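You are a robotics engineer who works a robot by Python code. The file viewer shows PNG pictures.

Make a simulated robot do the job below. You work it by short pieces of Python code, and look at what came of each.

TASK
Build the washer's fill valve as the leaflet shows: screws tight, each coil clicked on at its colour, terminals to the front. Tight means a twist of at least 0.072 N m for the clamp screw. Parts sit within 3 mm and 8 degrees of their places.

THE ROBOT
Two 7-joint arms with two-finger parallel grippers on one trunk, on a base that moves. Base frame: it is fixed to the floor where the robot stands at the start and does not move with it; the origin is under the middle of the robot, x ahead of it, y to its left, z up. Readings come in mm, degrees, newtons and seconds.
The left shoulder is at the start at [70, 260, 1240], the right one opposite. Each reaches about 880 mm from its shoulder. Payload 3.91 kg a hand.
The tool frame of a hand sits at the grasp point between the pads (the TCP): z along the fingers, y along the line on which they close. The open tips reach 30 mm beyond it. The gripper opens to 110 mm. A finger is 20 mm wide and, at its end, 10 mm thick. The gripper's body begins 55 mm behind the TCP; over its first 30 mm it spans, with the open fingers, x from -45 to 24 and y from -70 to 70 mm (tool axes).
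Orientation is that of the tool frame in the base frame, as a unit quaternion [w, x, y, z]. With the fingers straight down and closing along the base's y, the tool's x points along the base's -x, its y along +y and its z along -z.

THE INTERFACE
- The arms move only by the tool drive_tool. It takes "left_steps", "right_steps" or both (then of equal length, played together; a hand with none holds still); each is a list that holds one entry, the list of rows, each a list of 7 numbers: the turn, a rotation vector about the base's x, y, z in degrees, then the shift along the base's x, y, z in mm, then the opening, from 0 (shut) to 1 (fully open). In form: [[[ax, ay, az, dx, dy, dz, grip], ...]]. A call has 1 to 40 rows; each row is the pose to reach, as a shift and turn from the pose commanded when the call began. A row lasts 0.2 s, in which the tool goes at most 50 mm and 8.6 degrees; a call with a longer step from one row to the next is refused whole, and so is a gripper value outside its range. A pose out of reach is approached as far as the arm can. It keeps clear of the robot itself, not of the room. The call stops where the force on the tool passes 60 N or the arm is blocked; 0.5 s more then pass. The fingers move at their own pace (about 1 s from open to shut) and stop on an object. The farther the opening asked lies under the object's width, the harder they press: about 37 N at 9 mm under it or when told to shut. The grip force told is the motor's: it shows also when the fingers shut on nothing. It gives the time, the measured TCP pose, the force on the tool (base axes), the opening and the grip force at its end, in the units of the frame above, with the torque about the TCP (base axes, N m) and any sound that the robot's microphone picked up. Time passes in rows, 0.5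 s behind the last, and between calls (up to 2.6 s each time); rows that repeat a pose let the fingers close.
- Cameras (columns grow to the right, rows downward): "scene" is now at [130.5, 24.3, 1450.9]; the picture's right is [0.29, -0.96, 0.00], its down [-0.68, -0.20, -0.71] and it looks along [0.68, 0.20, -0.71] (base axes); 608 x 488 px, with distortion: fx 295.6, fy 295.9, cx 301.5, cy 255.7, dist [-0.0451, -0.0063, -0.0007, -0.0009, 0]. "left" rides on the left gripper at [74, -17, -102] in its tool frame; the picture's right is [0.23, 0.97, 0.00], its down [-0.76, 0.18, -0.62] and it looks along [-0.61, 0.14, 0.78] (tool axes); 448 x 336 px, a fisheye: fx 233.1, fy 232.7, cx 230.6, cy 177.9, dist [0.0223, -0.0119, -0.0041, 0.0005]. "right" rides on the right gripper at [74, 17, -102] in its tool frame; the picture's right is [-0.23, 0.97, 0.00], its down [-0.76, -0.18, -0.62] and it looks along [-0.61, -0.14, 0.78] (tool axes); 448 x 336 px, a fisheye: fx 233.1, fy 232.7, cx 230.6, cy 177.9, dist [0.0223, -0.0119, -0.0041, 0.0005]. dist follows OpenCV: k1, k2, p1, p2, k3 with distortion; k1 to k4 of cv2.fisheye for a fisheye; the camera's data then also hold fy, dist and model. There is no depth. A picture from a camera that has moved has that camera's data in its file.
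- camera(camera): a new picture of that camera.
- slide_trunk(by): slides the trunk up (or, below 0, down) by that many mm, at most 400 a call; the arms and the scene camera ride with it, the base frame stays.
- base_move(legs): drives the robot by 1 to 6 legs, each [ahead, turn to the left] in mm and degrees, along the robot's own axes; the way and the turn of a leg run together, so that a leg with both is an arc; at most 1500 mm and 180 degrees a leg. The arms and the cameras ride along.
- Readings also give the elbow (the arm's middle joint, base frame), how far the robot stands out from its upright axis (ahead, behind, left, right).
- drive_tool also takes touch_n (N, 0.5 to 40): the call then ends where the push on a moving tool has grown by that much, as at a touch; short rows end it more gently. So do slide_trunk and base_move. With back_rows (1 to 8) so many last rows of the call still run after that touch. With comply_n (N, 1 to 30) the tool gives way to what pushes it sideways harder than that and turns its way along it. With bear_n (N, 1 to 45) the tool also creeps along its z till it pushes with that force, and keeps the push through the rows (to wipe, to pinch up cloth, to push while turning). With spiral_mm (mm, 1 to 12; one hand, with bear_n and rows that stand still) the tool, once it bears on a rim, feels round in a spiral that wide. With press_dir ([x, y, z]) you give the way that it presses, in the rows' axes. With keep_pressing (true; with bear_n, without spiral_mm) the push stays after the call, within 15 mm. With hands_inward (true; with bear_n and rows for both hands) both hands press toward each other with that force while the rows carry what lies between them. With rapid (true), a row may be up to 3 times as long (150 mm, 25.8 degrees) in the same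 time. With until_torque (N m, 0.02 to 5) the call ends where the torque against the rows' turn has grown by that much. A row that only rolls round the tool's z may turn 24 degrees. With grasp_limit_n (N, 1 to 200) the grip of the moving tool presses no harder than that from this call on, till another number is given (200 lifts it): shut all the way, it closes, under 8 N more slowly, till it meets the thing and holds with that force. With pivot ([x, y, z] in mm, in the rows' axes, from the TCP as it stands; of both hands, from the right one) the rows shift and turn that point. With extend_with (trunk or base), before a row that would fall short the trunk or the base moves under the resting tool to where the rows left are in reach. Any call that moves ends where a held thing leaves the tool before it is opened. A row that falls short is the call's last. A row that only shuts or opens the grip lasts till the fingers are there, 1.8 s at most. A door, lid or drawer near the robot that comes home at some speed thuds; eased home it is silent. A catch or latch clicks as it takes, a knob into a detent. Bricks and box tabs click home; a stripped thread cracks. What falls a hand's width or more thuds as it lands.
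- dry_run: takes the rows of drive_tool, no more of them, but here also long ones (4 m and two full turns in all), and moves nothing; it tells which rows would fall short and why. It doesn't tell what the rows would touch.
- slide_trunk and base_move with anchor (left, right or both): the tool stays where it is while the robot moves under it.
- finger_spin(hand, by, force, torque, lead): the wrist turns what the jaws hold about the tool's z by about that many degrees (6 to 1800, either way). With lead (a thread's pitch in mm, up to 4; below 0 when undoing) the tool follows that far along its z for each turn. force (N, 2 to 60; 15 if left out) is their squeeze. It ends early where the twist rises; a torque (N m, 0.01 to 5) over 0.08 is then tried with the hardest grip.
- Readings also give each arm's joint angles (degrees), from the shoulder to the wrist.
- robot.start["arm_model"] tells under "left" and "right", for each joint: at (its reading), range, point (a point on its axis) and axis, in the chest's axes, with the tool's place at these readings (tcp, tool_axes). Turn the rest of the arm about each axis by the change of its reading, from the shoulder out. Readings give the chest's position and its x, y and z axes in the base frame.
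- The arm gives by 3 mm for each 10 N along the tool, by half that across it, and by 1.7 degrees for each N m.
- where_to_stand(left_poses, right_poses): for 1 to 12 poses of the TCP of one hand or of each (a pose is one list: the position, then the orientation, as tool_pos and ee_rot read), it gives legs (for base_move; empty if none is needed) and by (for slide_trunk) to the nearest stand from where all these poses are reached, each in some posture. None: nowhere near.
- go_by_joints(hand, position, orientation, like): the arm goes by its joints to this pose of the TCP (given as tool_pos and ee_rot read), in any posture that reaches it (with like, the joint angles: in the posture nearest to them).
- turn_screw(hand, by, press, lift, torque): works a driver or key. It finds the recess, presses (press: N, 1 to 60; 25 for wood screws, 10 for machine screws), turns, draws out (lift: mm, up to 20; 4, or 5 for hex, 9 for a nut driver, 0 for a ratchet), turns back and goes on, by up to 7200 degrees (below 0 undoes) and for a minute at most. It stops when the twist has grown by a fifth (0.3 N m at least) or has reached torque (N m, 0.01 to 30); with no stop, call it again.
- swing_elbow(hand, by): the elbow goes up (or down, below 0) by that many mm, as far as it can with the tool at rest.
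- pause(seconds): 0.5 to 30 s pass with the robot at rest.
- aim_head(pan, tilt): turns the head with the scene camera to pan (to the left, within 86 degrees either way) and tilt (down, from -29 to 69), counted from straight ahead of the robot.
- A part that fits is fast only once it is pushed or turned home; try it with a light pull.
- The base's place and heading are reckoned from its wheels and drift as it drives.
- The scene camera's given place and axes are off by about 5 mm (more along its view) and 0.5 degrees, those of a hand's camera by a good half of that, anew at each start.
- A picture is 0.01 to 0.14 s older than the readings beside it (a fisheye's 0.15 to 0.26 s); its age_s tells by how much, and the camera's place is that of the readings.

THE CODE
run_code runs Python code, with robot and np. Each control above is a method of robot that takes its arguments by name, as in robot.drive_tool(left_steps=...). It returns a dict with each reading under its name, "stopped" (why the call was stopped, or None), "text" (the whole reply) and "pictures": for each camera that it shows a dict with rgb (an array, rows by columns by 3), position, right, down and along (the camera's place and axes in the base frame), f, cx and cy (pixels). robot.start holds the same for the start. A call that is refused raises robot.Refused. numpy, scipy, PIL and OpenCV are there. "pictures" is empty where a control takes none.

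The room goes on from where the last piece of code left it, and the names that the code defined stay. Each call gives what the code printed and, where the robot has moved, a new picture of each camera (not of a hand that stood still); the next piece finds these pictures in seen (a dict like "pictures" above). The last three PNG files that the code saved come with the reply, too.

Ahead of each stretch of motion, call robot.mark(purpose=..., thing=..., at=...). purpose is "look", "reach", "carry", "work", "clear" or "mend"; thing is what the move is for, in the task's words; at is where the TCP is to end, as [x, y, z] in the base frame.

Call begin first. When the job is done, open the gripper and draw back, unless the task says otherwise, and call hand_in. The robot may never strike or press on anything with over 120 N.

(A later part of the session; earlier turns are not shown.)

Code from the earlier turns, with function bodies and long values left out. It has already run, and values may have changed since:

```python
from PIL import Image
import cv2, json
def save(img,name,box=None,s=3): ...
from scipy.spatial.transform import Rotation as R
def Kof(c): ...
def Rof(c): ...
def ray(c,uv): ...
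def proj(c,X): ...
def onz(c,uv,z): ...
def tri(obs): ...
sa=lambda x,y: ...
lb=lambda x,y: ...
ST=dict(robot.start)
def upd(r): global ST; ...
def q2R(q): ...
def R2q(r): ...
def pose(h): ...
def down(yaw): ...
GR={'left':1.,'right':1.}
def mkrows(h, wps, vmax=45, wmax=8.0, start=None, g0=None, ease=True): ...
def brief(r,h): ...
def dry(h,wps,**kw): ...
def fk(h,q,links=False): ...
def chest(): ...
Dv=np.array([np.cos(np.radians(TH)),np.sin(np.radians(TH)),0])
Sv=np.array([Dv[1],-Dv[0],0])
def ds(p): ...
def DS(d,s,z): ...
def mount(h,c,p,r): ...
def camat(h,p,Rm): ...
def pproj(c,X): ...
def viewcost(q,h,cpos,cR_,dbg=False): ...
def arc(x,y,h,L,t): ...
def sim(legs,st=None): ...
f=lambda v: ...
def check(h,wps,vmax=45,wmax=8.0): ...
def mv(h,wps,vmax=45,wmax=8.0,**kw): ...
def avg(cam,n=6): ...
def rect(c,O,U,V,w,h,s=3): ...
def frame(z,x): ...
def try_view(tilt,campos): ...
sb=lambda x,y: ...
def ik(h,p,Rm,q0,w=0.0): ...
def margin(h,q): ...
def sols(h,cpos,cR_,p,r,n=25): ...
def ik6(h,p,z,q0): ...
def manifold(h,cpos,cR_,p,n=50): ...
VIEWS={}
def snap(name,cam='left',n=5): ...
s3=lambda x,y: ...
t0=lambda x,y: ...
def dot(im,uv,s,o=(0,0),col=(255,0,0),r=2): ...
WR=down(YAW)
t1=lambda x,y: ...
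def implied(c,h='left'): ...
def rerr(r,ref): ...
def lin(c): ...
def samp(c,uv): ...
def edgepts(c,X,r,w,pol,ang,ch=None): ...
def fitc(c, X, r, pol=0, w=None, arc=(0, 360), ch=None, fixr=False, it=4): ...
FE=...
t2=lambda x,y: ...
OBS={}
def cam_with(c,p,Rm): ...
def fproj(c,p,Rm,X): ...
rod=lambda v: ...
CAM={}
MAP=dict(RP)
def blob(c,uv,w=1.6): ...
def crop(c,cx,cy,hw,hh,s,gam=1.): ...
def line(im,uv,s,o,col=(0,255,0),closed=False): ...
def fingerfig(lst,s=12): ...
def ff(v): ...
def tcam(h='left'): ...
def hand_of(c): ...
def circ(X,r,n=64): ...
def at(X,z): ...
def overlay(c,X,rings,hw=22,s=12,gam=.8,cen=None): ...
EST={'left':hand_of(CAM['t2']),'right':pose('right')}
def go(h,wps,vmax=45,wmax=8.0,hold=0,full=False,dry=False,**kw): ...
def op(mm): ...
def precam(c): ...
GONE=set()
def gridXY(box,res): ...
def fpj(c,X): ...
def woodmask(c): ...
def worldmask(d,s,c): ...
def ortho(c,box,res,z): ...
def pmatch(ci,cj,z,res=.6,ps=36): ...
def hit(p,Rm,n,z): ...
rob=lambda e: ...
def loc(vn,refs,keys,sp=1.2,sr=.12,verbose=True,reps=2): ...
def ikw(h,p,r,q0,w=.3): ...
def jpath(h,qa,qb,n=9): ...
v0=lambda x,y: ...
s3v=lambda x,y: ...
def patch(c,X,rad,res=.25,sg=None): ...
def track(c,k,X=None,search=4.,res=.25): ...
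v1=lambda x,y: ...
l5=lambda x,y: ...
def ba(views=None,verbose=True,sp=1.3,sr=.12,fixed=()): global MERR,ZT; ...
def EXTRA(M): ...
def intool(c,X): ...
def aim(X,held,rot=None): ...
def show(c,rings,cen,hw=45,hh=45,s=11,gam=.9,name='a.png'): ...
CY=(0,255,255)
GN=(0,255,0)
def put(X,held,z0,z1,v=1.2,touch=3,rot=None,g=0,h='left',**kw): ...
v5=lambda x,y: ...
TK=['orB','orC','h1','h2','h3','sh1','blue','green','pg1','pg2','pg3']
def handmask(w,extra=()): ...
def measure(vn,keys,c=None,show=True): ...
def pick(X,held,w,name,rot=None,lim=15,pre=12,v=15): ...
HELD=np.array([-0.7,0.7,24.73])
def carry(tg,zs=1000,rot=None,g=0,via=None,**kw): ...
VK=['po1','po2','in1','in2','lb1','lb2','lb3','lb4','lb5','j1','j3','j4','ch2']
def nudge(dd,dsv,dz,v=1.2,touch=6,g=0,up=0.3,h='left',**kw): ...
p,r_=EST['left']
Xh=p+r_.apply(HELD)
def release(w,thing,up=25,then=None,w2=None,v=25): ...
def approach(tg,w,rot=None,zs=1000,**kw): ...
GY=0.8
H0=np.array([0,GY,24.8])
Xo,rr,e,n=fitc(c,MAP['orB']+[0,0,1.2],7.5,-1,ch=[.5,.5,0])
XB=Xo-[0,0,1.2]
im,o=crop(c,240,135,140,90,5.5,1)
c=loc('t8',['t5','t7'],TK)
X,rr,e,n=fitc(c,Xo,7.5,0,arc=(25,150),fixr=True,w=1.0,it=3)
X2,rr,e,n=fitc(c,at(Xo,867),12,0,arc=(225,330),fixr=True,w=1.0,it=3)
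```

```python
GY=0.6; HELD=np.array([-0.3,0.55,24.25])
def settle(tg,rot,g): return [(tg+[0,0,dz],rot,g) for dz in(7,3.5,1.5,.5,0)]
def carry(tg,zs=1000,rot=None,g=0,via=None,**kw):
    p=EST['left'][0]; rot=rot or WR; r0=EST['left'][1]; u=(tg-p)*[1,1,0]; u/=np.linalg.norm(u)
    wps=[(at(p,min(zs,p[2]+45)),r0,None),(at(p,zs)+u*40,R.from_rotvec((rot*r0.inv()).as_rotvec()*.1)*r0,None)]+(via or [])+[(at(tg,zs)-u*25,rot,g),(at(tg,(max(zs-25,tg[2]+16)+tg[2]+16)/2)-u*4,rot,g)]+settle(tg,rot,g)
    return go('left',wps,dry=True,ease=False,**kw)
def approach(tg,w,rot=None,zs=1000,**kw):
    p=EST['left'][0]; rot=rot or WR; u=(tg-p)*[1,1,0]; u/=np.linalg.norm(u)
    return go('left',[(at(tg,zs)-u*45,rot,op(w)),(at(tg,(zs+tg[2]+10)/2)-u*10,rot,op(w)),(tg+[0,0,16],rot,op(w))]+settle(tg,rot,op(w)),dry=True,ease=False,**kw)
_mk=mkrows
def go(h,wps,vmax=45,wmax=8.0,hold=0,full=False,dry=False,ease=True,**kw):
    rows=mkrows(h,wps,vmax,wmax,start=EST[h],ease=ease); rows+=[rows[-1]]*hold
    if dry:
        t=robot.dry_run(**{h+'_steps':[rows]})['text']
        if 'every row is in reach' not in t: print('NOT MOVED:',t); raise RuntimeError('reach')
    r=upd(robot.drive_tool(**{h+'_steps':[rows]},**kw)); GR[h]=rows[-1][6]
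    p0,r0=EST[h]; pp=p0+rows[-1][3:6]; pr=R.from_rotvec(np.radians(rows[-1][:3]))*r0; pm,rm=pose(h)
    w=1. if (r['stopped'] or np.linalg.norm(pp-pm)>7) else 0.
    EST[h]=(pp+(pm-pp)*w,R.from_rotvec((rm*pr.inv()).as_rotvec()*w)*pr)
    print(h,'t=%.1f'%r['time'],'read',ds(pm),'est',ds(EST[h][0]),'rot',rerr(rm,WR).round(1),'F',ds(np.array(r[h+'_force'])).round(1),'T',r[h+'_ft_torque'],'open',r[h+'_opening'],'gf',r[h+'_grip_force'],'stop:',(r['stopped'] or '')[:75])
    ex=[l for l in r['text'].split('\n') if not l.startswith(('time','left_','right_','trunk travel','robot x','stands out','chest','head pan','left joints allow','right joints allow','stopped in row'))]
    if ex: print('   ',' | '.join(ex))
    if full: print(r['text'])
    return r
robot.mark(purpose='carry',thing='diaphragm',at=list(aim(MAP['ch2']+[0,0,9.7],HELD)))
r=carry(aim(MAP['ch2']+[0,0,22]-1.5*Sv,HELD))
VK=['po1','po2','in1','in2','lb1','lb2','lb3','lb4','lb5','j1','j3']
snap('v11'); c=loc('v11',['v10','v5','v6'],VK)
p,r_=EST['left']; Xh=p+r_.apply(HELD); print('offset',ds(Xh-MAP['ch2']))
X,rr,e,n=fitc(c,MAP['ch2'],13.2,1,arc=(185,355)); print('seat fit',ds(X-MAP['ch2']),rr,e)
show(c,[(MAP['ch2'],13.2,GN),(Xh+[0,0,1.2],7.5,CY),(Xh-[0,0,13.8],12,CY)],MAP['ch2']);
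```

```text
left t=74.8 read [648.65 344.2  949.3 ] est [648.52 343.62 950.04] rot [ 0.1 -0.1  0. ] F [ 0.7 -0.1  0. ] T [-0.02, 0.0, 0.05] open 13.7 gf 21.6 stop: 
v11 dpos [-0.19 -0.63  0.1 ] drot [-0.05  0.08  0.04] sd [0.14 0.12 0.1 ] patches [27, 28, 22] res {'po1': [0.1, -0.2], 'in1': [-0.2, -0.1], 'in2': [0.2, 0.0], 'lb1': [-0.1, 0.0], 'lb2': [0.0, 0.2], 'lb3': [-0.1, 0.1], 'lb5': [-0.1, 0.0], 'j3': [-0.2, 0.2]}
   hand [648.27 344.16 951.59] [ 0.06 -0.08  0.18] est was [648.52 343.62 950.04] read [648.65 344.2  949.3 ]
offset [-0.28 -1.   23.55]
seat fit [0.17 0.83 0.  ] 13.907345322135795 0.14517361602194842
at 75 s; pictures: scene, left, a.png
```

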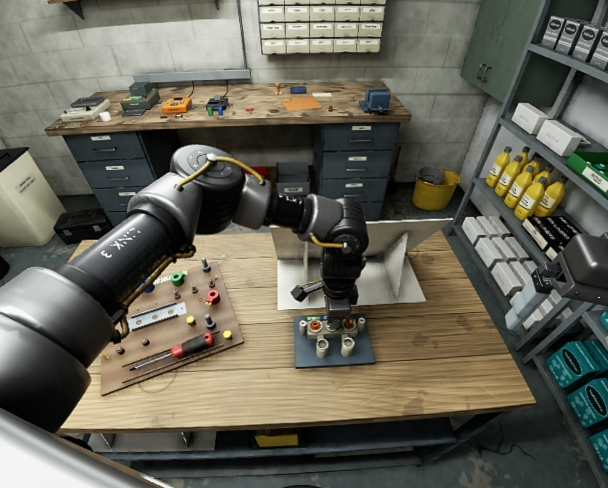

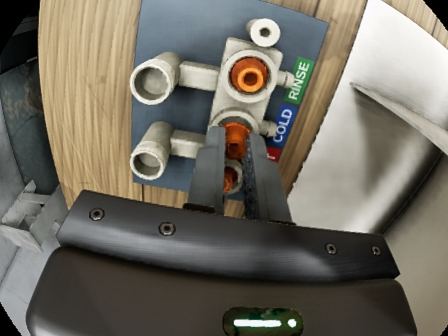

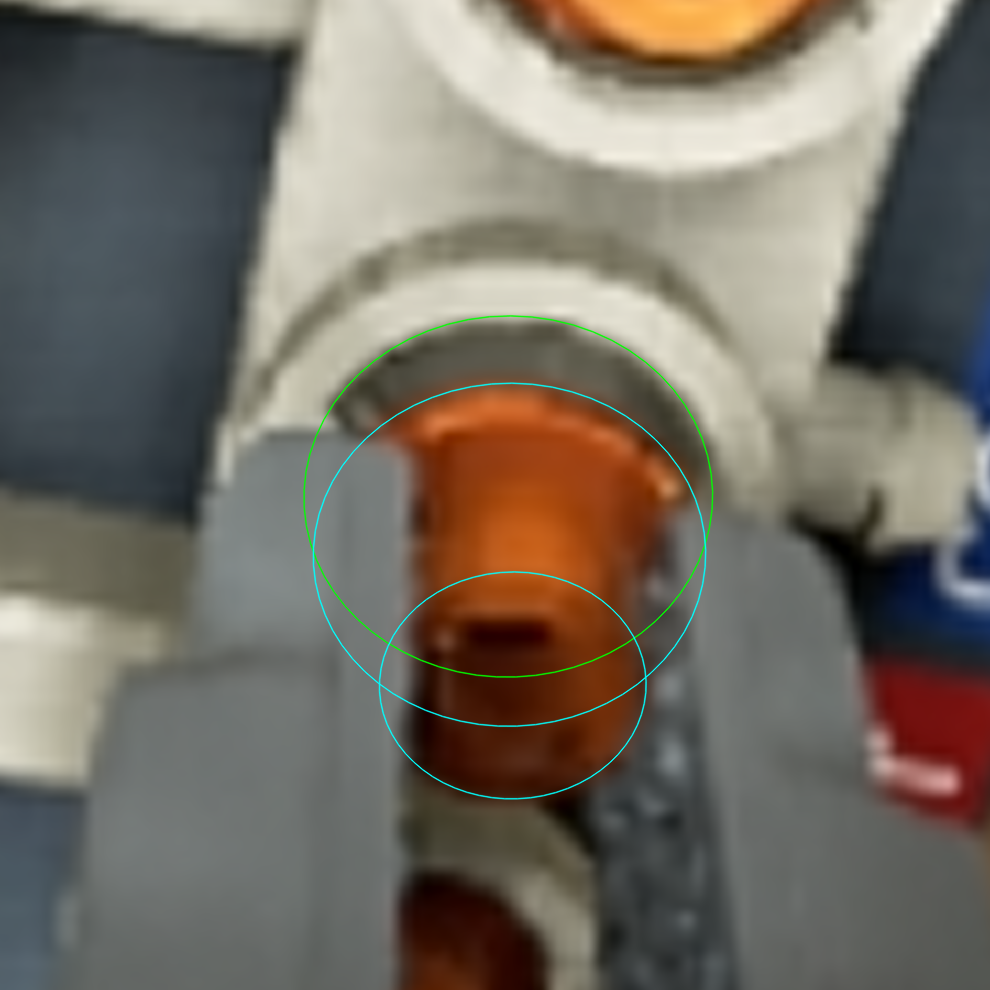

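```python
r=put(MAP['ch2']+.15*Sv+.1*Dv,HELD,19,6,v=2,touch=6)
snap('v12'); c=loc('v12',['v10','v11'],VK)
p,r_=EST['left']; Xh=p+r_.apply(HELD); print('offset',ds(Xh-MAP['ch2']))
show(c,[(MAP['ch2'],13.2,GN),(Xh+[0,0,1.2],7.5,CY)],MAP['ch2']);
```

```text
left t=77.3 read [648.06 345.8  937.5 ] est [648.06 345.8  937.5 ] rot [ 0.1 -0.1  0. ] F [-0.1  0.3  0.3] T [-0.02, 0.01, -0.04] open 13.7 gf 21.5 stop: stopped in row 10 (left hand): the force on the tool changed by as much as 
v12 dpos [-1.53  0.13 -0.98] drot [ 0.01 -0.05  0.04] sd [0.13 0.12 0.1 ] patches [25, 26] res {'po1': [0.3, -0.2], 'in1': [-0.2, -0.2], 'in2': [0.0, 0.0], 'lb1': [-0.1, 0.1], 'lb2': [-0.2, 0.3], 'lb3': [-0.2, 0.1], 'lb5': [-0.0, 0.0]}
   hand [648.56 345.91 939.02] [ 0.12 -0.13  0.17] est was [648.06 345.8  937.5 ] read [648.06 345.8  937.5 ]
offset [-0.01  0.73 10.99]
at 77 s; pictures: scene, left, a.png
```

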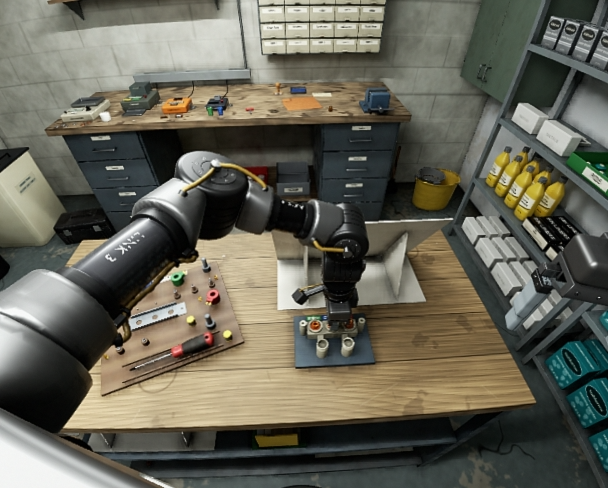

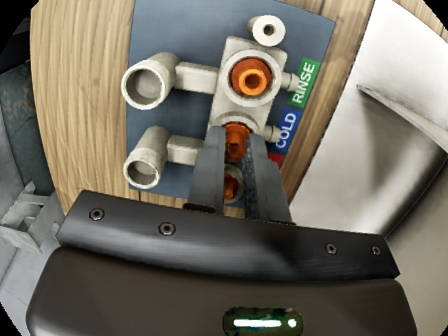

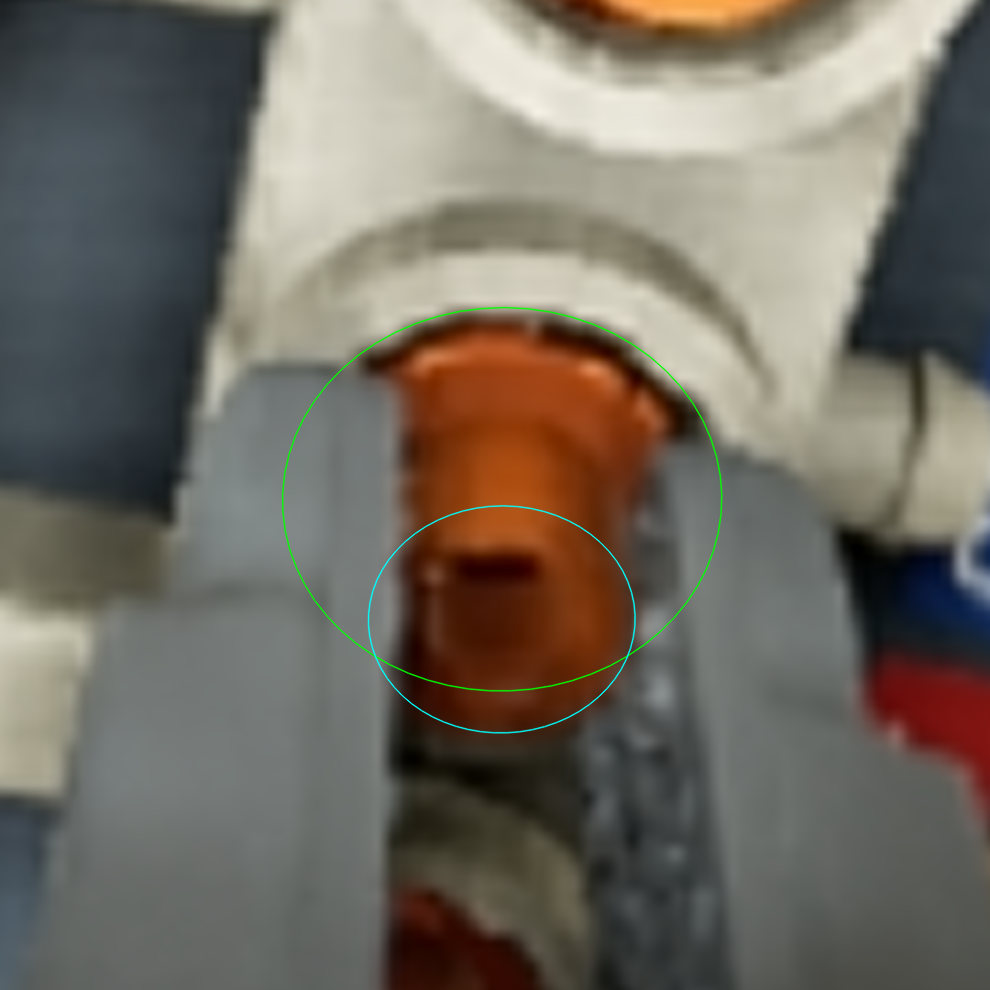

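```python
r=release(24,'diaphragm',then=[(DS(649,375,985),WR,op(60))],v=30)
snap('v13'); c=loc('v13',['v10','v6'],VK)
for i in(1,2,3):
    k='d%d'%i; MAP[k]=MAP['ch%d'%i]+[0,0,10.7]; FE[k]=(7.6,0,{'arc':(-30,210)}); 
for vn,ks in[('v5',['d1']),('v10',['d1','d3']),('v11',['d1']),('v12',['d1']),('v13',['d1','d2','d3']),('v6',['d1'])]: print(vn); measure(vn,ks,CAM[vn])
for k in('d1','d3'):
    X,e=tri([(CAM[v],OBS[v,kk]) for v,kk in OBS if kk==k]); print(k,ds(X-MAP['ch'+k[1]]),e)
im,o=crop(c,240,100,90,90,7,1); Image.fromarray(im).save('a.png'); print(o)
```

```text
left t=78.9 read [647.65 374.08 983.4 ] est [649. 375. 985.] rot [ 0.1 -0.1 -0.1] F [0.2 0.5 0.1] T [-0.01, 0.0, 0.0] open 59.5 gf 0.0 stop: 
v13 dpos [-0.15  0.22 -0.56] drot [-0.04  0.07  0.01] sd [0.21 0.17 0.12] patches [28, 30] res {'po2': [0.2, -0.1], 'in1': [-0.2, -0.4], 'lb1': [-0.0, 0.1], 'lb2': [-0.1, 0.3], 'lb3': [0.0, 0.1], 'lb4': [0.0, 0.1]}
   hand [648.55 375.55 984.73] [ 0.14 -0.1   0.15] est was [649. 375. 985.] read [647.65 374.08 983.4 ]
v5
   d1 [0.0, -0.9] 7.6 0.17 60 
v10
   d1 [0.1, -0.6] 7.63 0.08 60 
   d3 [0.7, -0.3] 7.84 0.31 60 
v11
   d1 [-0.2, -0.6] 7.53 0.07 60 
v12
   d1 [-0.1, -0.9] 7.55 0.09 60 
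v13
   d1 [-0.1, 0.0] 7.51 0.09 60 
   d2 [-0.5, 0.6] 7.56 0.1 60 
   d3 [0.8, -1.5] 7.62 0.28 60 
v6
d1 [0.14 0.04 8.53] [array([0.1, 0.1]), array([-0.2,  0.1]), array([ 0.1, -0.2]), array([0., 0.]), array([-0.1, -0. ])]
d3 [-0.25 -4.27 16.37] [array([-0.1, -0. ]), array([0.1, 0. ])]
(150, 10)
at 79 s; pictures: scene, left, a.png
```

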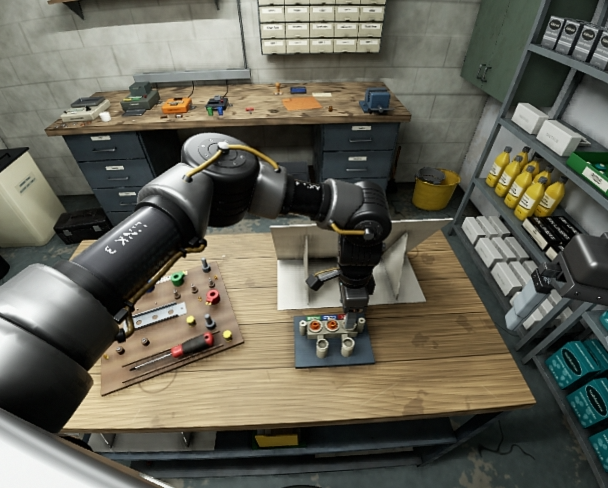

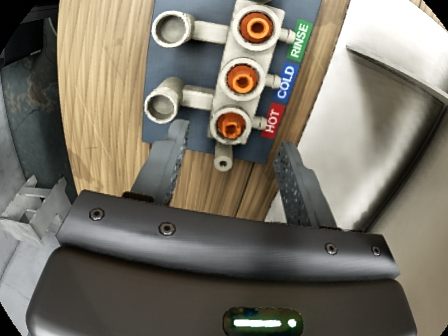

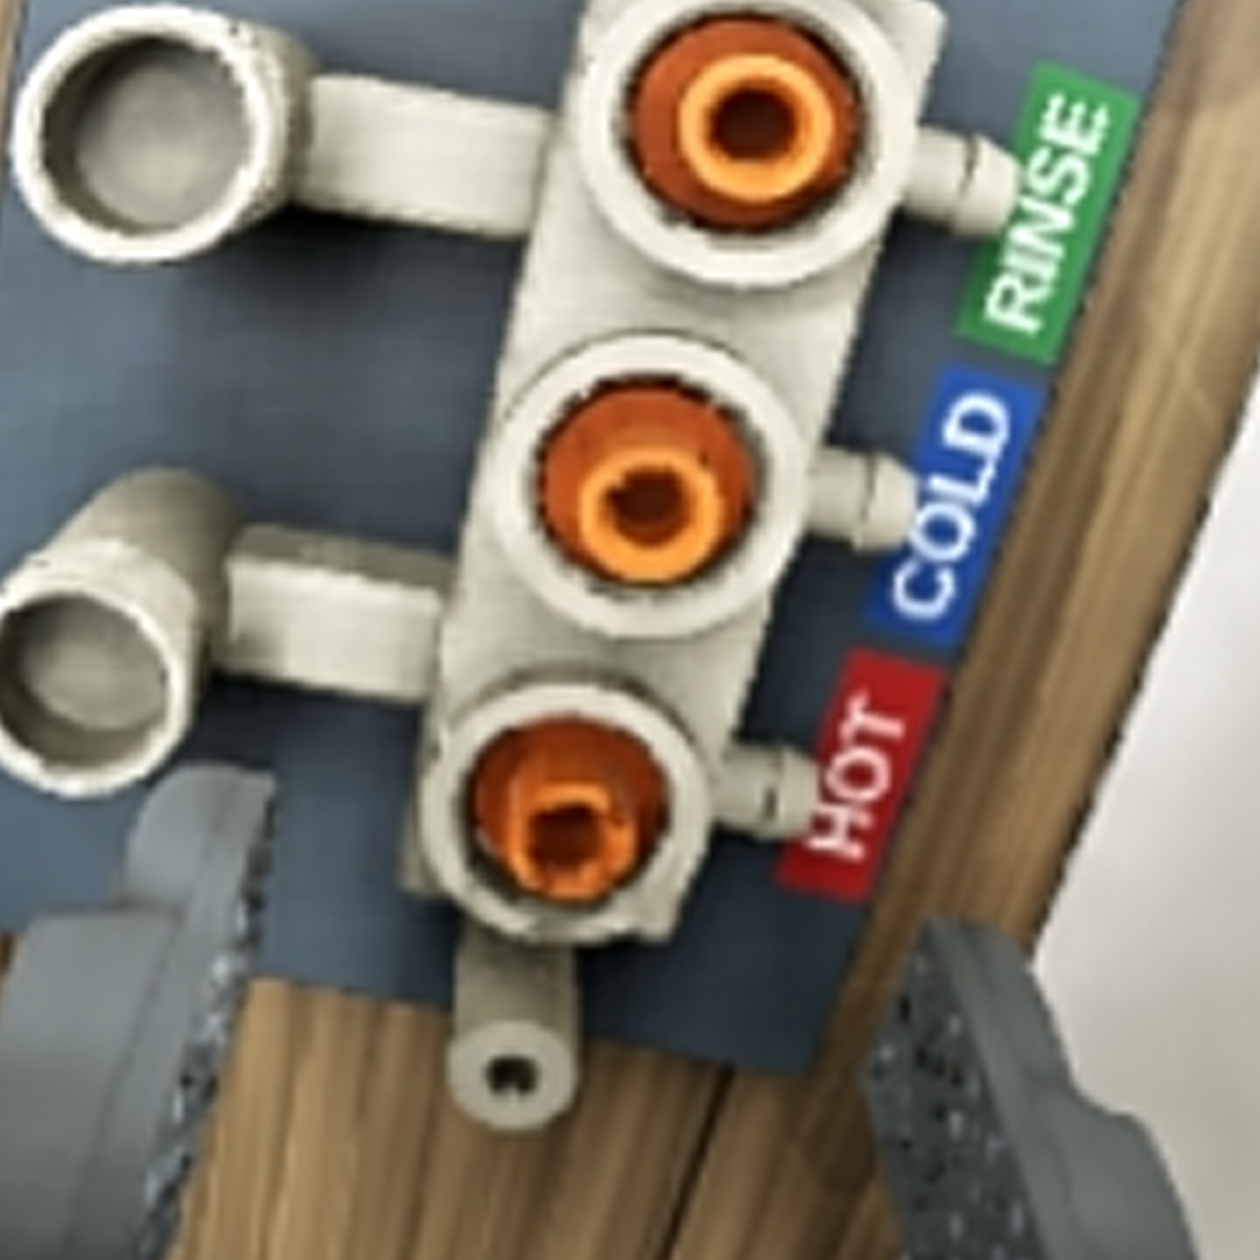

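```python
TIP=33.
ims=[]
for vn in('v13','v10'):
    row=[]
    for i in(1,2,3):
        X=MAP['ch%d'%i]; row.append(show(CAM[vn],[(X,13.2,GN),(X+[0,0,8.5],7.5,CY),(X+[0,0,7.3],4.2,CY)],X+[0,0,3],hw=23,hh=23,s=11,name=None))
    ims.append(np.hstack(row))
Image.fromarray(np.vstack(ims)).save('a.png')
```

```text
at 79 s; pictures: a.png
```

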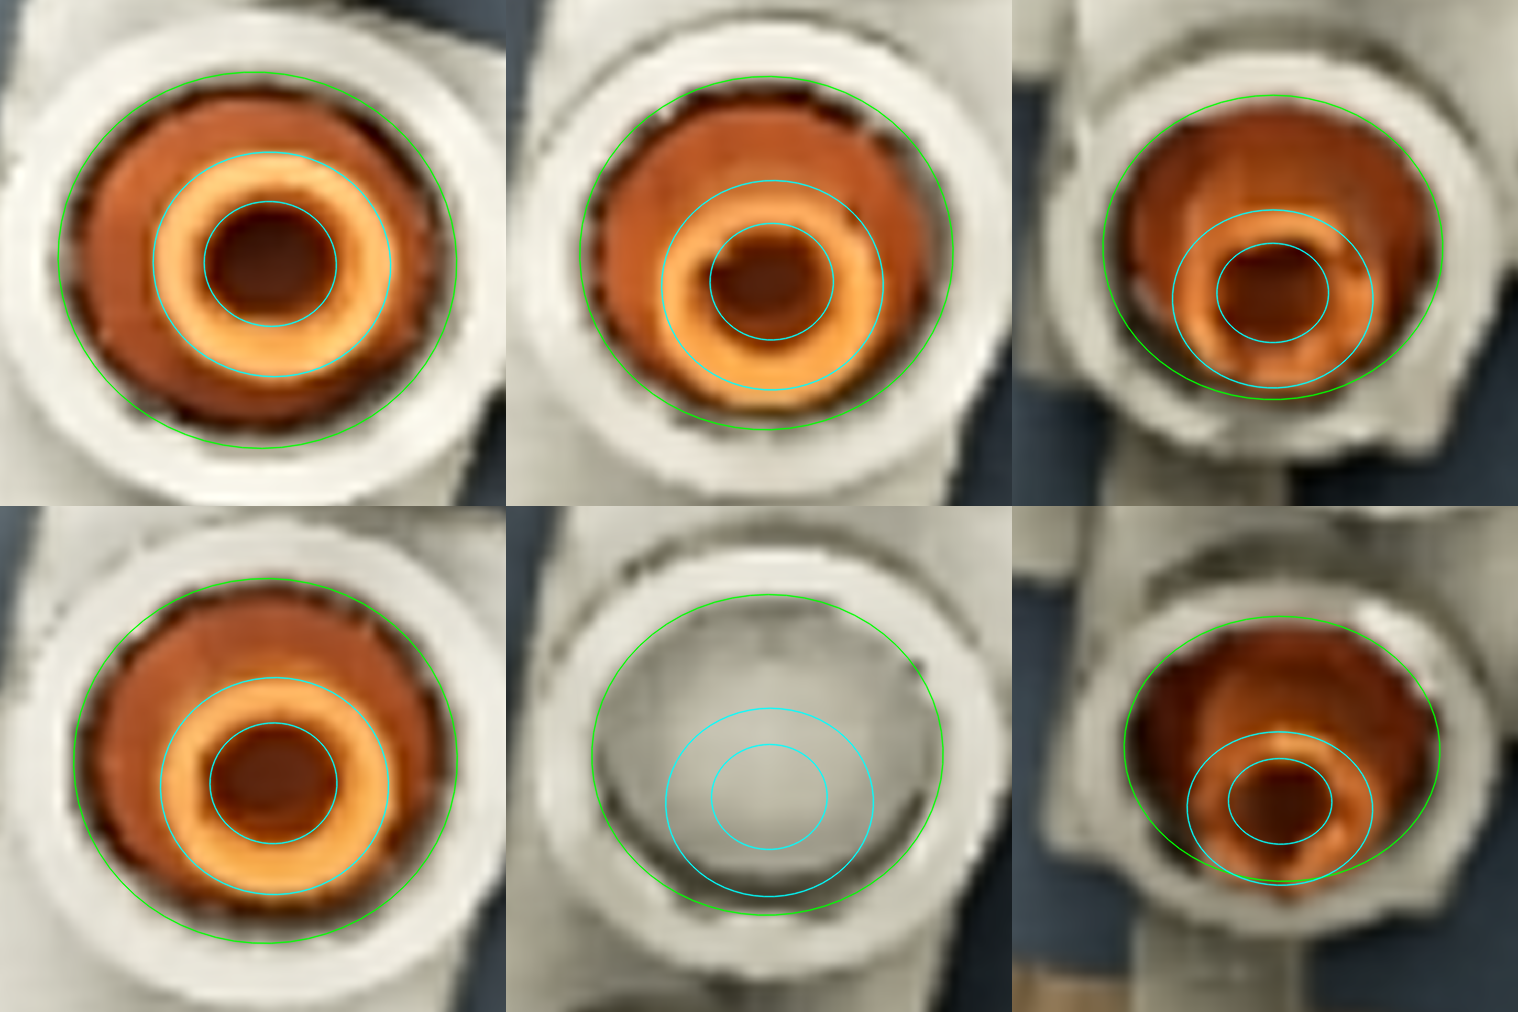

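```python
robot.mark(purpose='reach',thing='pin (plunger)',at=list(DS(788,-80,920)))
r=go('left',[(DS(660,300,1005),WR,op(80)),(DS(770,-10,1015),WR,1)],dry=True); print(ST['left_joint angles'])
snap('t9'); TK=['h1','h2','h3','sh1','sh2','blue','green']; c=loc('t9',['t0','t1','v0'],TK)
im,o=crop(c,240,110,170,108,4.6,1); Image.fromarray(im).save('a.png'); print(o)
```

```text
left t=81.5 read [ 770.45  -10.67 1014.7 ] est [ 770.  -10. 1015.] rot [-0.4 -0.  -0.7] F [ 0.3 -0.2 -0.7] T [0.03, -0.02, 0.0] open 109.0 gf 0.0 stop: 
[97.9, 51.2, -118.3, 87.9, -67.7, 5.9, 55.0]
t9 dpos [ 0.75 -0.21  0.16] drot [-0.04 -0.04 -0.15] sd [0.19 0.28 0.2 ] patches [19, 5, 17] res {'h3': [0.1, 0.1], 'sh2': [0.1, 0.0], 'green': [-0.1, -0.1]}
   hand [ 770.64  -11.05 1015.09] [-0.48  0.05 -0.52] est was [ 770.  -10. 1015.] read [ 770.45  -10.67 1014.7 ]
(70, 2)
at 82 s; pictures: scene, left, a.png
```

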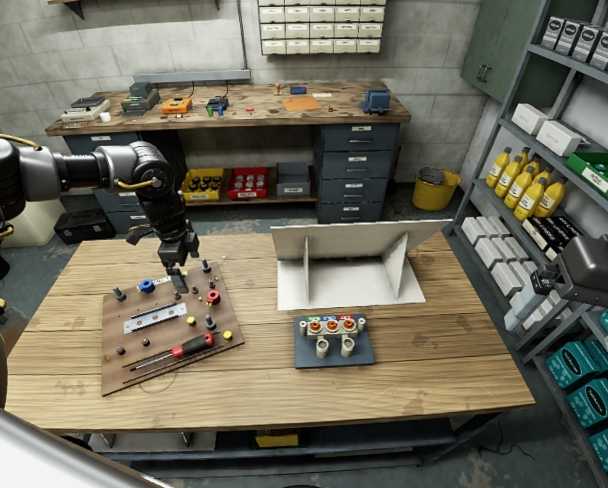

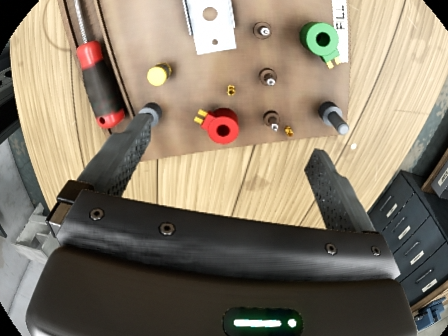

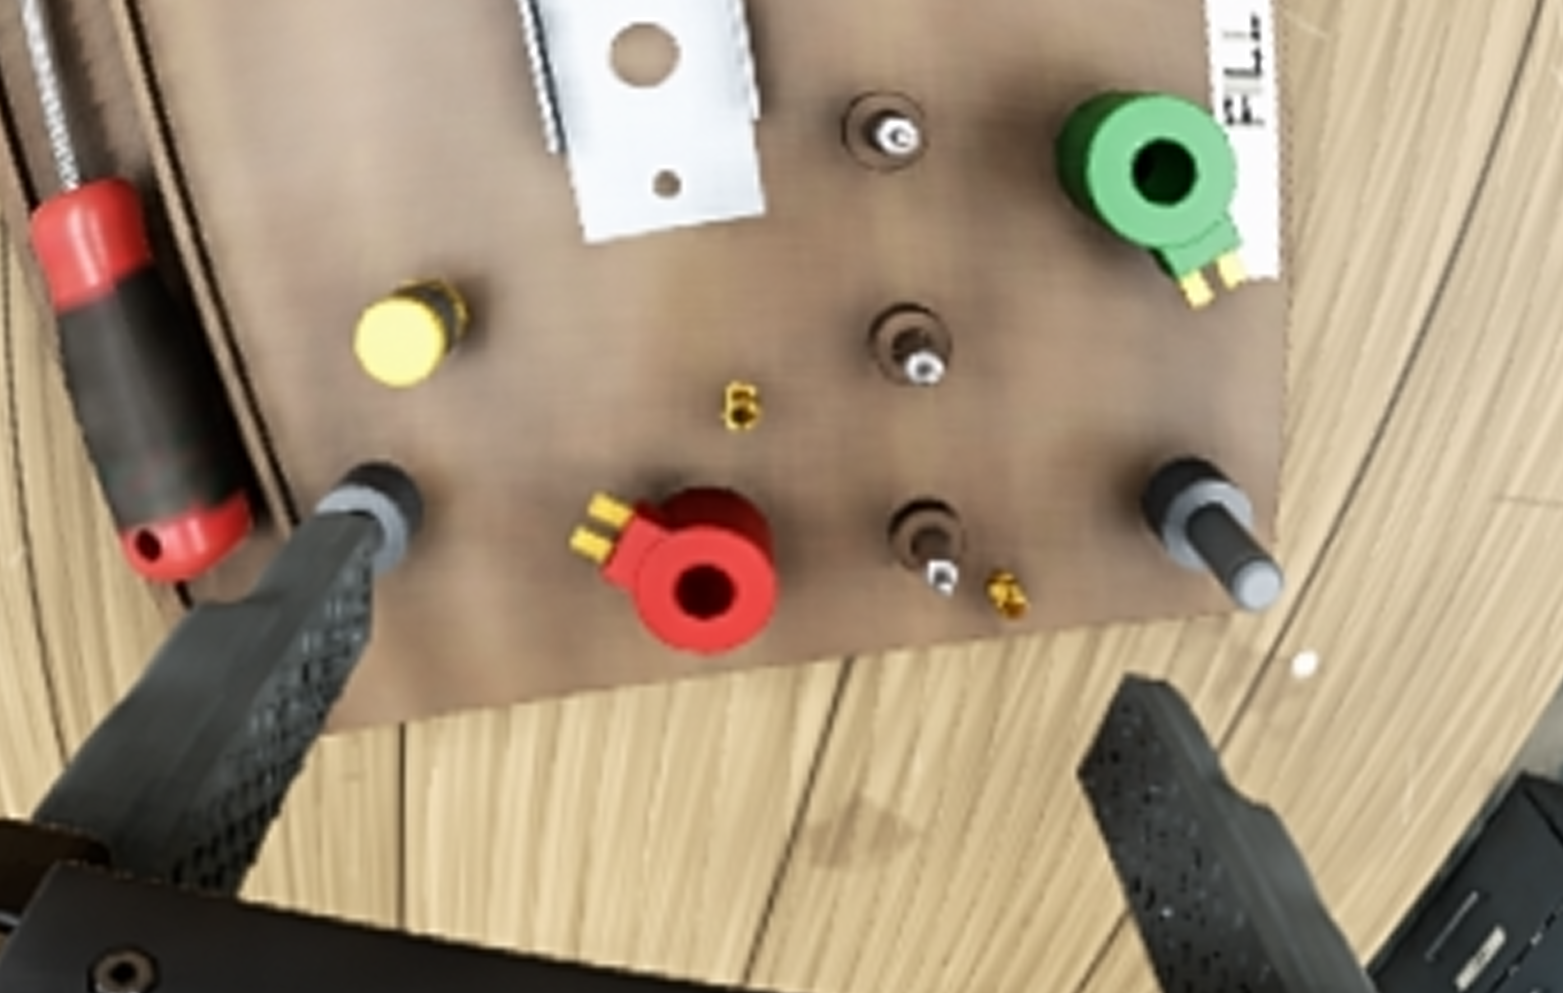

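```python
t9=lambda x,y:(70+x/4.6-.5,2+y/4.6-.5); c=CAM['t9']
for k,a,z in[('red',(706,591),MAP['green'][2]),('yel1',(400,342),889),('tube2',(1256,585),914),('pin1',(898,138),893),('pin2',(925,368),893),('pin3',(942,578),893),('spr2',(742,413),880),('spr3',(1012,602),880),('dhole',(148,545),897),('wd',(1304,663),857)]:
    MAP[k]=onz(c,t9(*a),z); print(k,ds(MAP[k]))
FE['red']=(7,1); FE['yel1']=(10,-1); FE['yel2']=(10,-1); FE['tube2']=FE['tube1']=FE['tube3']=(5.2,-1)
measure('t9',['red','yel1','tube2'],c)
for k,a in[('ho1',(883,131)),('ho2',(910,346)),('ho3',(927,540))]:
    for z in(871,): X,rr,e,n=fitc(c,onz(c,t9(*a),z),7.5,0); print(k,ds(X),rr,e,n)
r=approach(at(MAP['pin1'],948),24,zs=985)
snap('t10'); TK=['h1','h2','h3','sh1','sh2','blue','green','red','yel1']; c=loc('t10',['t9','t1'],TK)
im,o=crop(c,240,130,110,85,7,.9); Image.fromarray(im).save('a.png'); print(o)
```

```text
red [769.34  28.5  893.09]
yel1 [692.62 -17.26 889.  ]
tube2 [885.61 -13.73 914.  ]
pin1 [784.92 -79.85 893.  ]
pin2 [803.24 -34.24 893.  ]
pin3 [821.79  12.93 893.  ]
spr2 [769.11 -11.27 880.  ]
spr3 [845.32  20.7  880.  ]
dhole [633.14  37.36 897.  ]
wd [952.35  25.98 857.  ]
   red [-0.3, 0.3] 7.08 0.15 60 
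   yel1 [-0.3, 0.0] 9.8 0.23 60 
   tube2 [0.2, -0.2] 5.44 0.41 54 
ho1 [783.97 -79.5  871.  ] 7.124702575748056 0.6789997673978557 53
ho2 [804.28 -33.36 871.  ] 8.602279286023224 0.586630452571215 47
ho3 [821.13  12.42 871.  ] 7.023808338253354 0.5449095720526627 48
left t=83.7 read [783.71 -79.27 945.7 ] est [784.92 -79.85 948.  ] rot [0.  0.3 0.1] F [-0.2 -0.5 -0.2] T [0.0, -0.02, -0.02] open 54.9 gf 0.1 stop: 
t10 dpos [-0.93 -0.67  0.03] drot [-0.02  0.09 -0.03] sd [0.08 0.09 0.06] patches [62, 3] res {'h2': [0.1, 0.2], 'h3': [0.2, 0.0], 'blue': [0.1, -0.1], 'green': [-0.3, -0.1]}
   hand [785.14 -80.46 948.1 ] [0.07 0.23 0.18] est was [784.92 -79.85 948.  ] read [783.71 -79.27 945.7 ]
(130, 45)
at 85 s; pictures: scene, left, a.png
```

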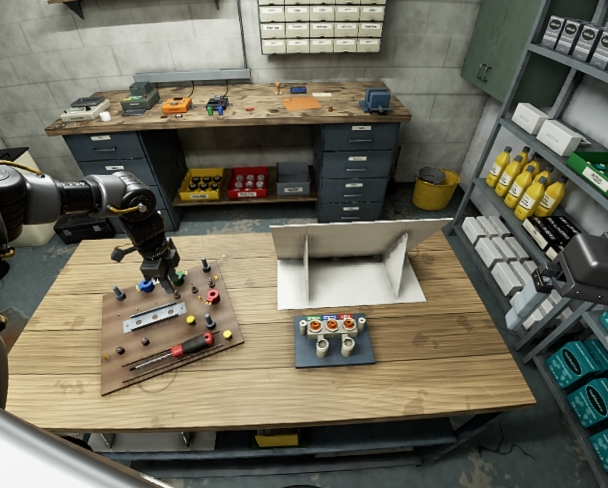

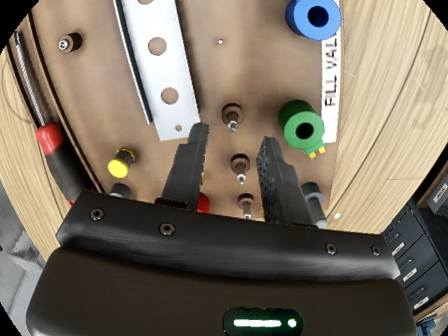

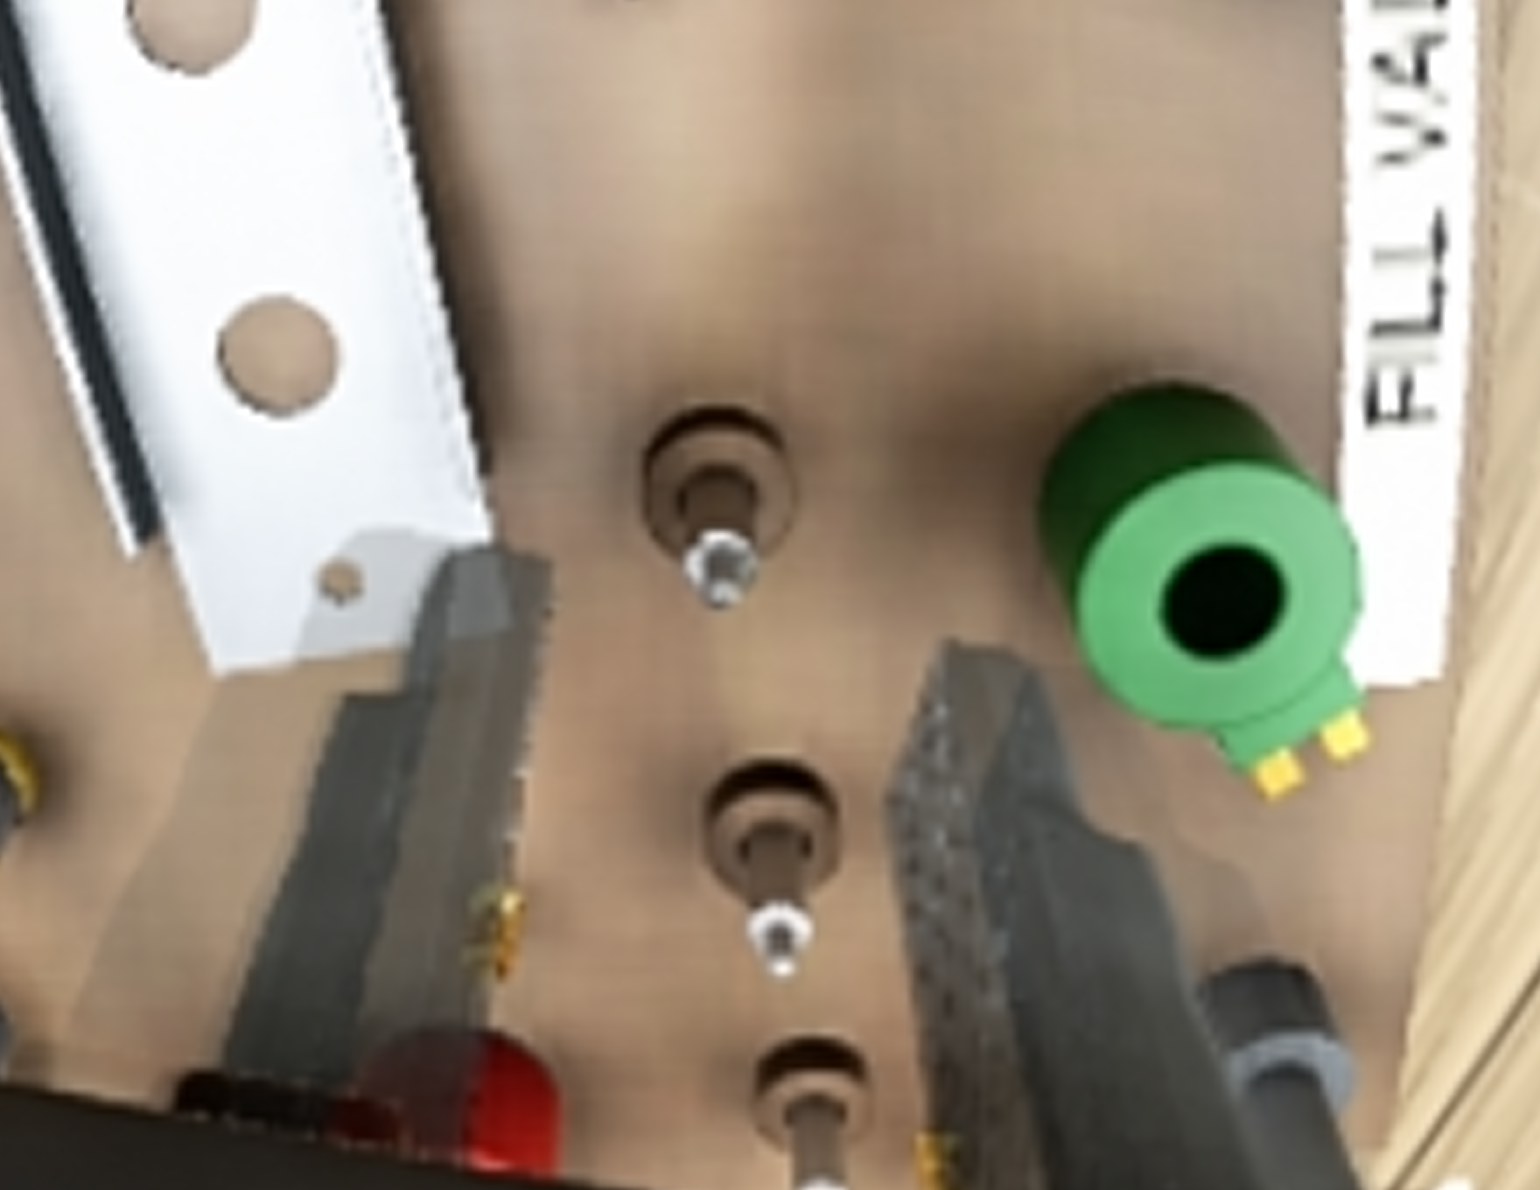

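```python
def snap(name,cam='left',n=5):
    robot.camera(camera=cam)
    for k in range(4):
        cs=[robot.camera(camera=cam)['pictures'][cam] for _ in range(n)]
        a,b=[cv2.blur(x['rgb'].astype(np.float32),(3,3)) for x in(cs[0],cs[-1])]
        if (np.abs(a-b).max(2)>25).sum()<25: break
    c=dict(cs[-1]); c['rgbf']=np.mean([x['rgb'].astype(np.float32) for x in cs],0); c['rgb']=c['rgbf'].round().astype(np.uint8); c['cam']=cam
    if cam!='scene': c['tcp']=np.array(ST[cam+'_tool_pos']); c['quat']=ST[cam+'_ee_rot']; c['open']=GR[cam]*110 if GR[cam]>0 else ST[cam+'_opening']
    VIEWS[name]=c; return c
snap('t10'); c=loc('t10',['t9','t1'],TK)
ims=[]
for vn in('t9','t10'):
    row=[]
    for k in('pin1','pin2','pin3'):
        u=proj(CAM[vn],at(MAP[k],882)); im,o=crop(CAM[vn],u[0],u[1],14,18,16,.8); row.append(im); print(vn,k,o)
    ims.append(np.hstack(row))
Image.fromarray(np.vstack(ims)).save('a.png')
```

```text
t10 dpos [-0.92 -0.74  0.16] drot [-0.02  0.08 -0.03] sd [0.08 0.09 0.06] patches [61, 3] res {'h2': [0.1, 0.2], 'h3': [0.2, 0.0], 'sh2': [-0.2, 0.0], 'blue': [0.1, -0.1], 'green': [-0.2, -0.1], 'yel1': [0.4, -0.4]}
   hand [785.14 -80.52 948.23] [0.07 0.22 0.18] est was [785.14 -80.46 948.1 ] read [783.71 -79.27 945.7 ]
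t9 pin1 (249, 12)
t9 pin2 (254, 60)
t9 pin3 (258, 104)
t10 pin1 (217, 102)
t10 pin2 (226, 152)
t10 pin3 (232, 191)
at 85 s; pictures: a.png
```

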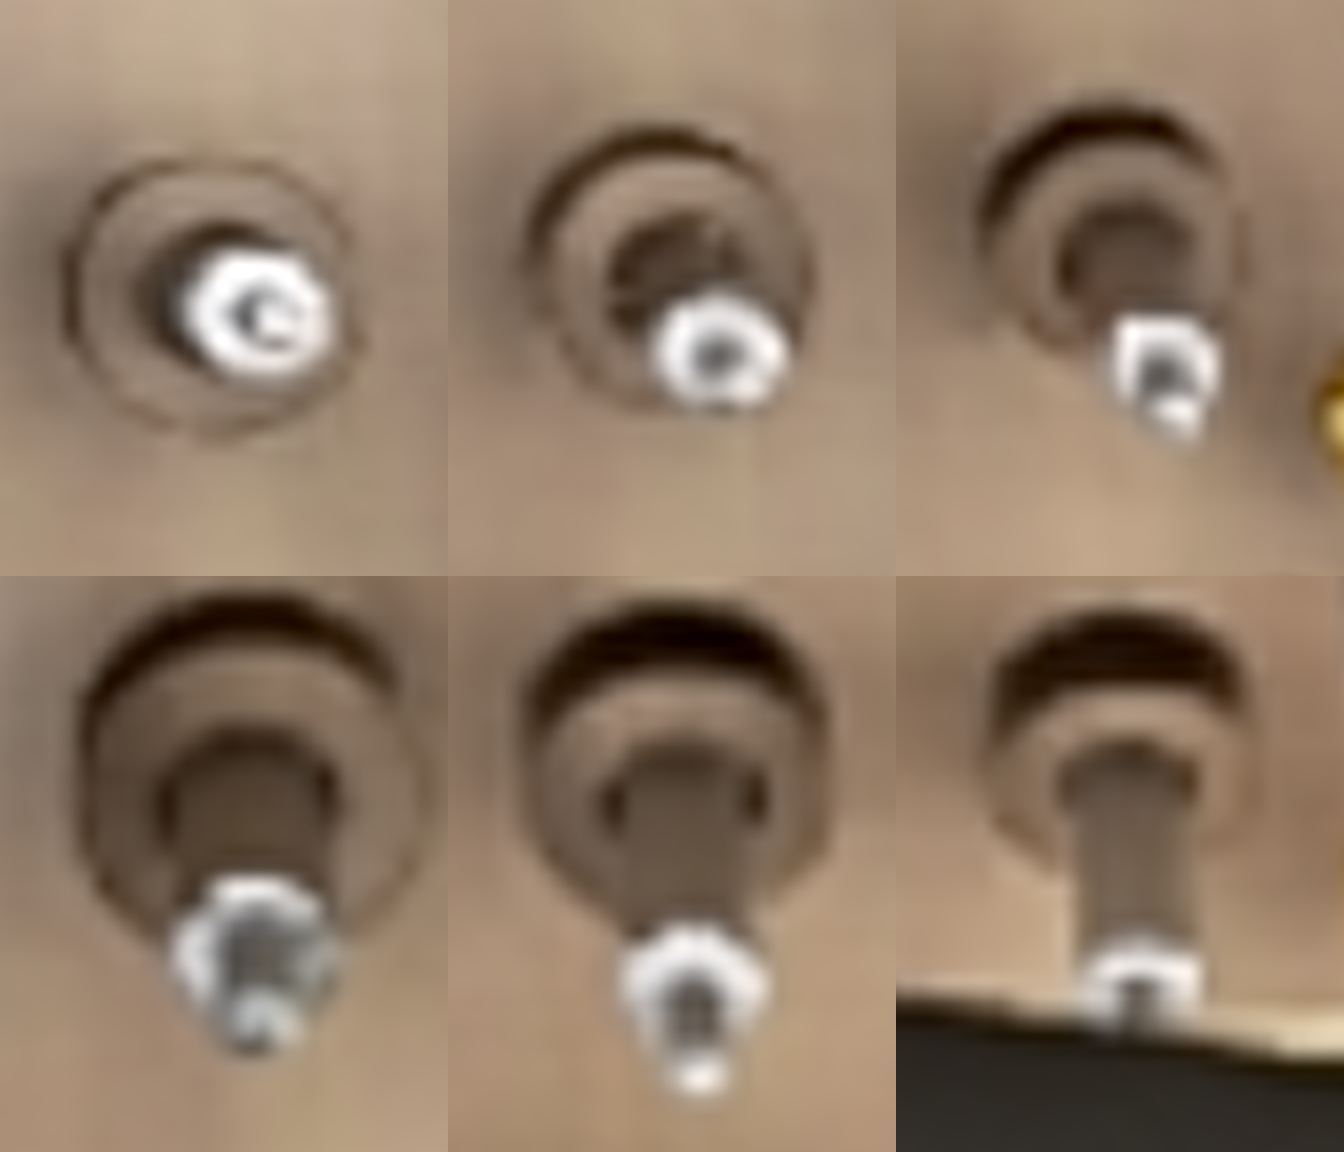

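```python
tl=lambda o,x,y,s=16:np.array([o[0]+x/s-.5,o[1]+y/s-.5])
for n,a,b in[('sh1',((249,12),258,313),((217,102),255,374)),('tip1',((249,12),282,320),((217,102),262,442)),('ho1',((249,12),220,298),((217,102),258,232)),('sh2',((254,60),272,352),((226,152),246,407)),('tip2',((254,60),300,385),((226,152),252,500)),('ho2',((254,60),230,282),((226,152),234,224)),('sh3',((258,104),271,365),((232,191),249,414))]:
    X,e=tri([(CAM['t9'],tl(*a)),(CAM['t10'],tl(*b))]); print(n,ds(X),e)
for k in('pin1','pin2','pin3'):
    ob=[]
    for vn in('t9','t10'):
        if (k,vn)==('pin3','t10'): continue
        X,rr,e,n=fitc(CAM[vn],at(MAP[k],890),3.6,-1,w=1.5); print(k,vn,ds(X),round(rr,2),round(e,2),n); ob.append((CAM[vn],proj(CAM[vn],X)))
    if len(ob)==2: print('  ',ds(tri(ob)[0]))
```

```text
sh1 [785.13 -80.18 890.57] [array([0., 0.]), array([-0.1, -0. ])]
tip1 [785.39 -80.3  897.85] [array([-0., -0.]), array([0., 0.])]
ho1 [785.34 -80.12 873.44] [array([0.2, 0.1]), array([-0.3, -0.1])]
sh2 [803.71 -33.66 890.55] [array([-0., -0.]), array([0., 0.])]
tip2 [803.79 -34.04 898.92] [array([-0.2, -0.1]), array([0.2, 0.1])]
ho2 [803.62 -33.72 873.59] [array([0.1, 0. ]), array([-0.1, -0. ])]
sh3 [821.96  12.19 892.41] [array([0.1, 0. ]), array([-0.1, -0. ])]
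pin1 t9 [785.32 -80.15 890.  ] 3.78 0.19 60
pin1 t10 [785.64 -79.63 890.  ] 4.0 0.27 40
   [785.33 -80.17 891.11]
pin2 t9 [803.85 -33.49 890.  ] 3.68 0.27 60
pin2 t10 [803.92 -32.89 890.  ] 3.89 0.19 45
   [803.62 -33.75 891.12]
pin3 t9 [822.65  13.61 890.  ] 3.82 0.33 51
at 85 s; pictures: none, as the robot has not moved
```

```python
MAP['pin1']=DS(785.3,-80.17,891); MAP['pin2']=DS(803.7,-33.72,891); MAP['pin3']=DS(822.2,12.9,891)
H0=np.array([0,GY,23.5])
def pick(X,held,w,rot=None,lim=25,pre=12,v=12):
    rot=rot or WR; tg=aim(X,held,rot)
    return go('left',[(tg+[0,0,pre],rot,op(w)),(tg+[0,0,4],rot,op(w)),(tg+[0,0,1],rot,op(w)),(tg,rot,op(w)),(tg,rot,0)],vmax=v,ease=False,grasp_limit_n=lim)
r=pick(MAP['pin1'],H0,18)
snap('t11'); c=loc('t11',['t10','t1'],TK); print('before grip',intool(c,MAP['pin1']))
X=MAP['pin1']
show(c,[(X,3.5,CY),(X+[0,0,7.5],1.5,CY),(at(X,873.5),8,GN)],X,hw=28,hh=32,s=16,gam=.7);
```

```text
left t=86.6 read [785.35 -79.54 914.  ] est [784.7  -80.17 914.5 ] rot [-0.   0.2  0.1] F [-0.   0.1  0.2] T [0.03, -0.03, -0.01] open 6.7 gf 24.2 stop: 
t11 dpos [-0.19 -0.72 -0.48] drot [0.05 0.03 0.03] sd [0.07 0.09 0.08] patches [44, 4] res {'h2': [0.0, 0.1], 'h3': [0.0, -0.1], 'sh2': [-0.1, 0.1], 'green': [-0.2, -0.2]}
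   hand [784.73 -79.61 914.35] [0.01 0.16 0.14] est was [784.7  -80.17 914.5 ] read [785.35 -79.54 914.  ]
before grip [ 0.55  0.51 23.35]
at 87 s; pictures: scene, left, a.png
```

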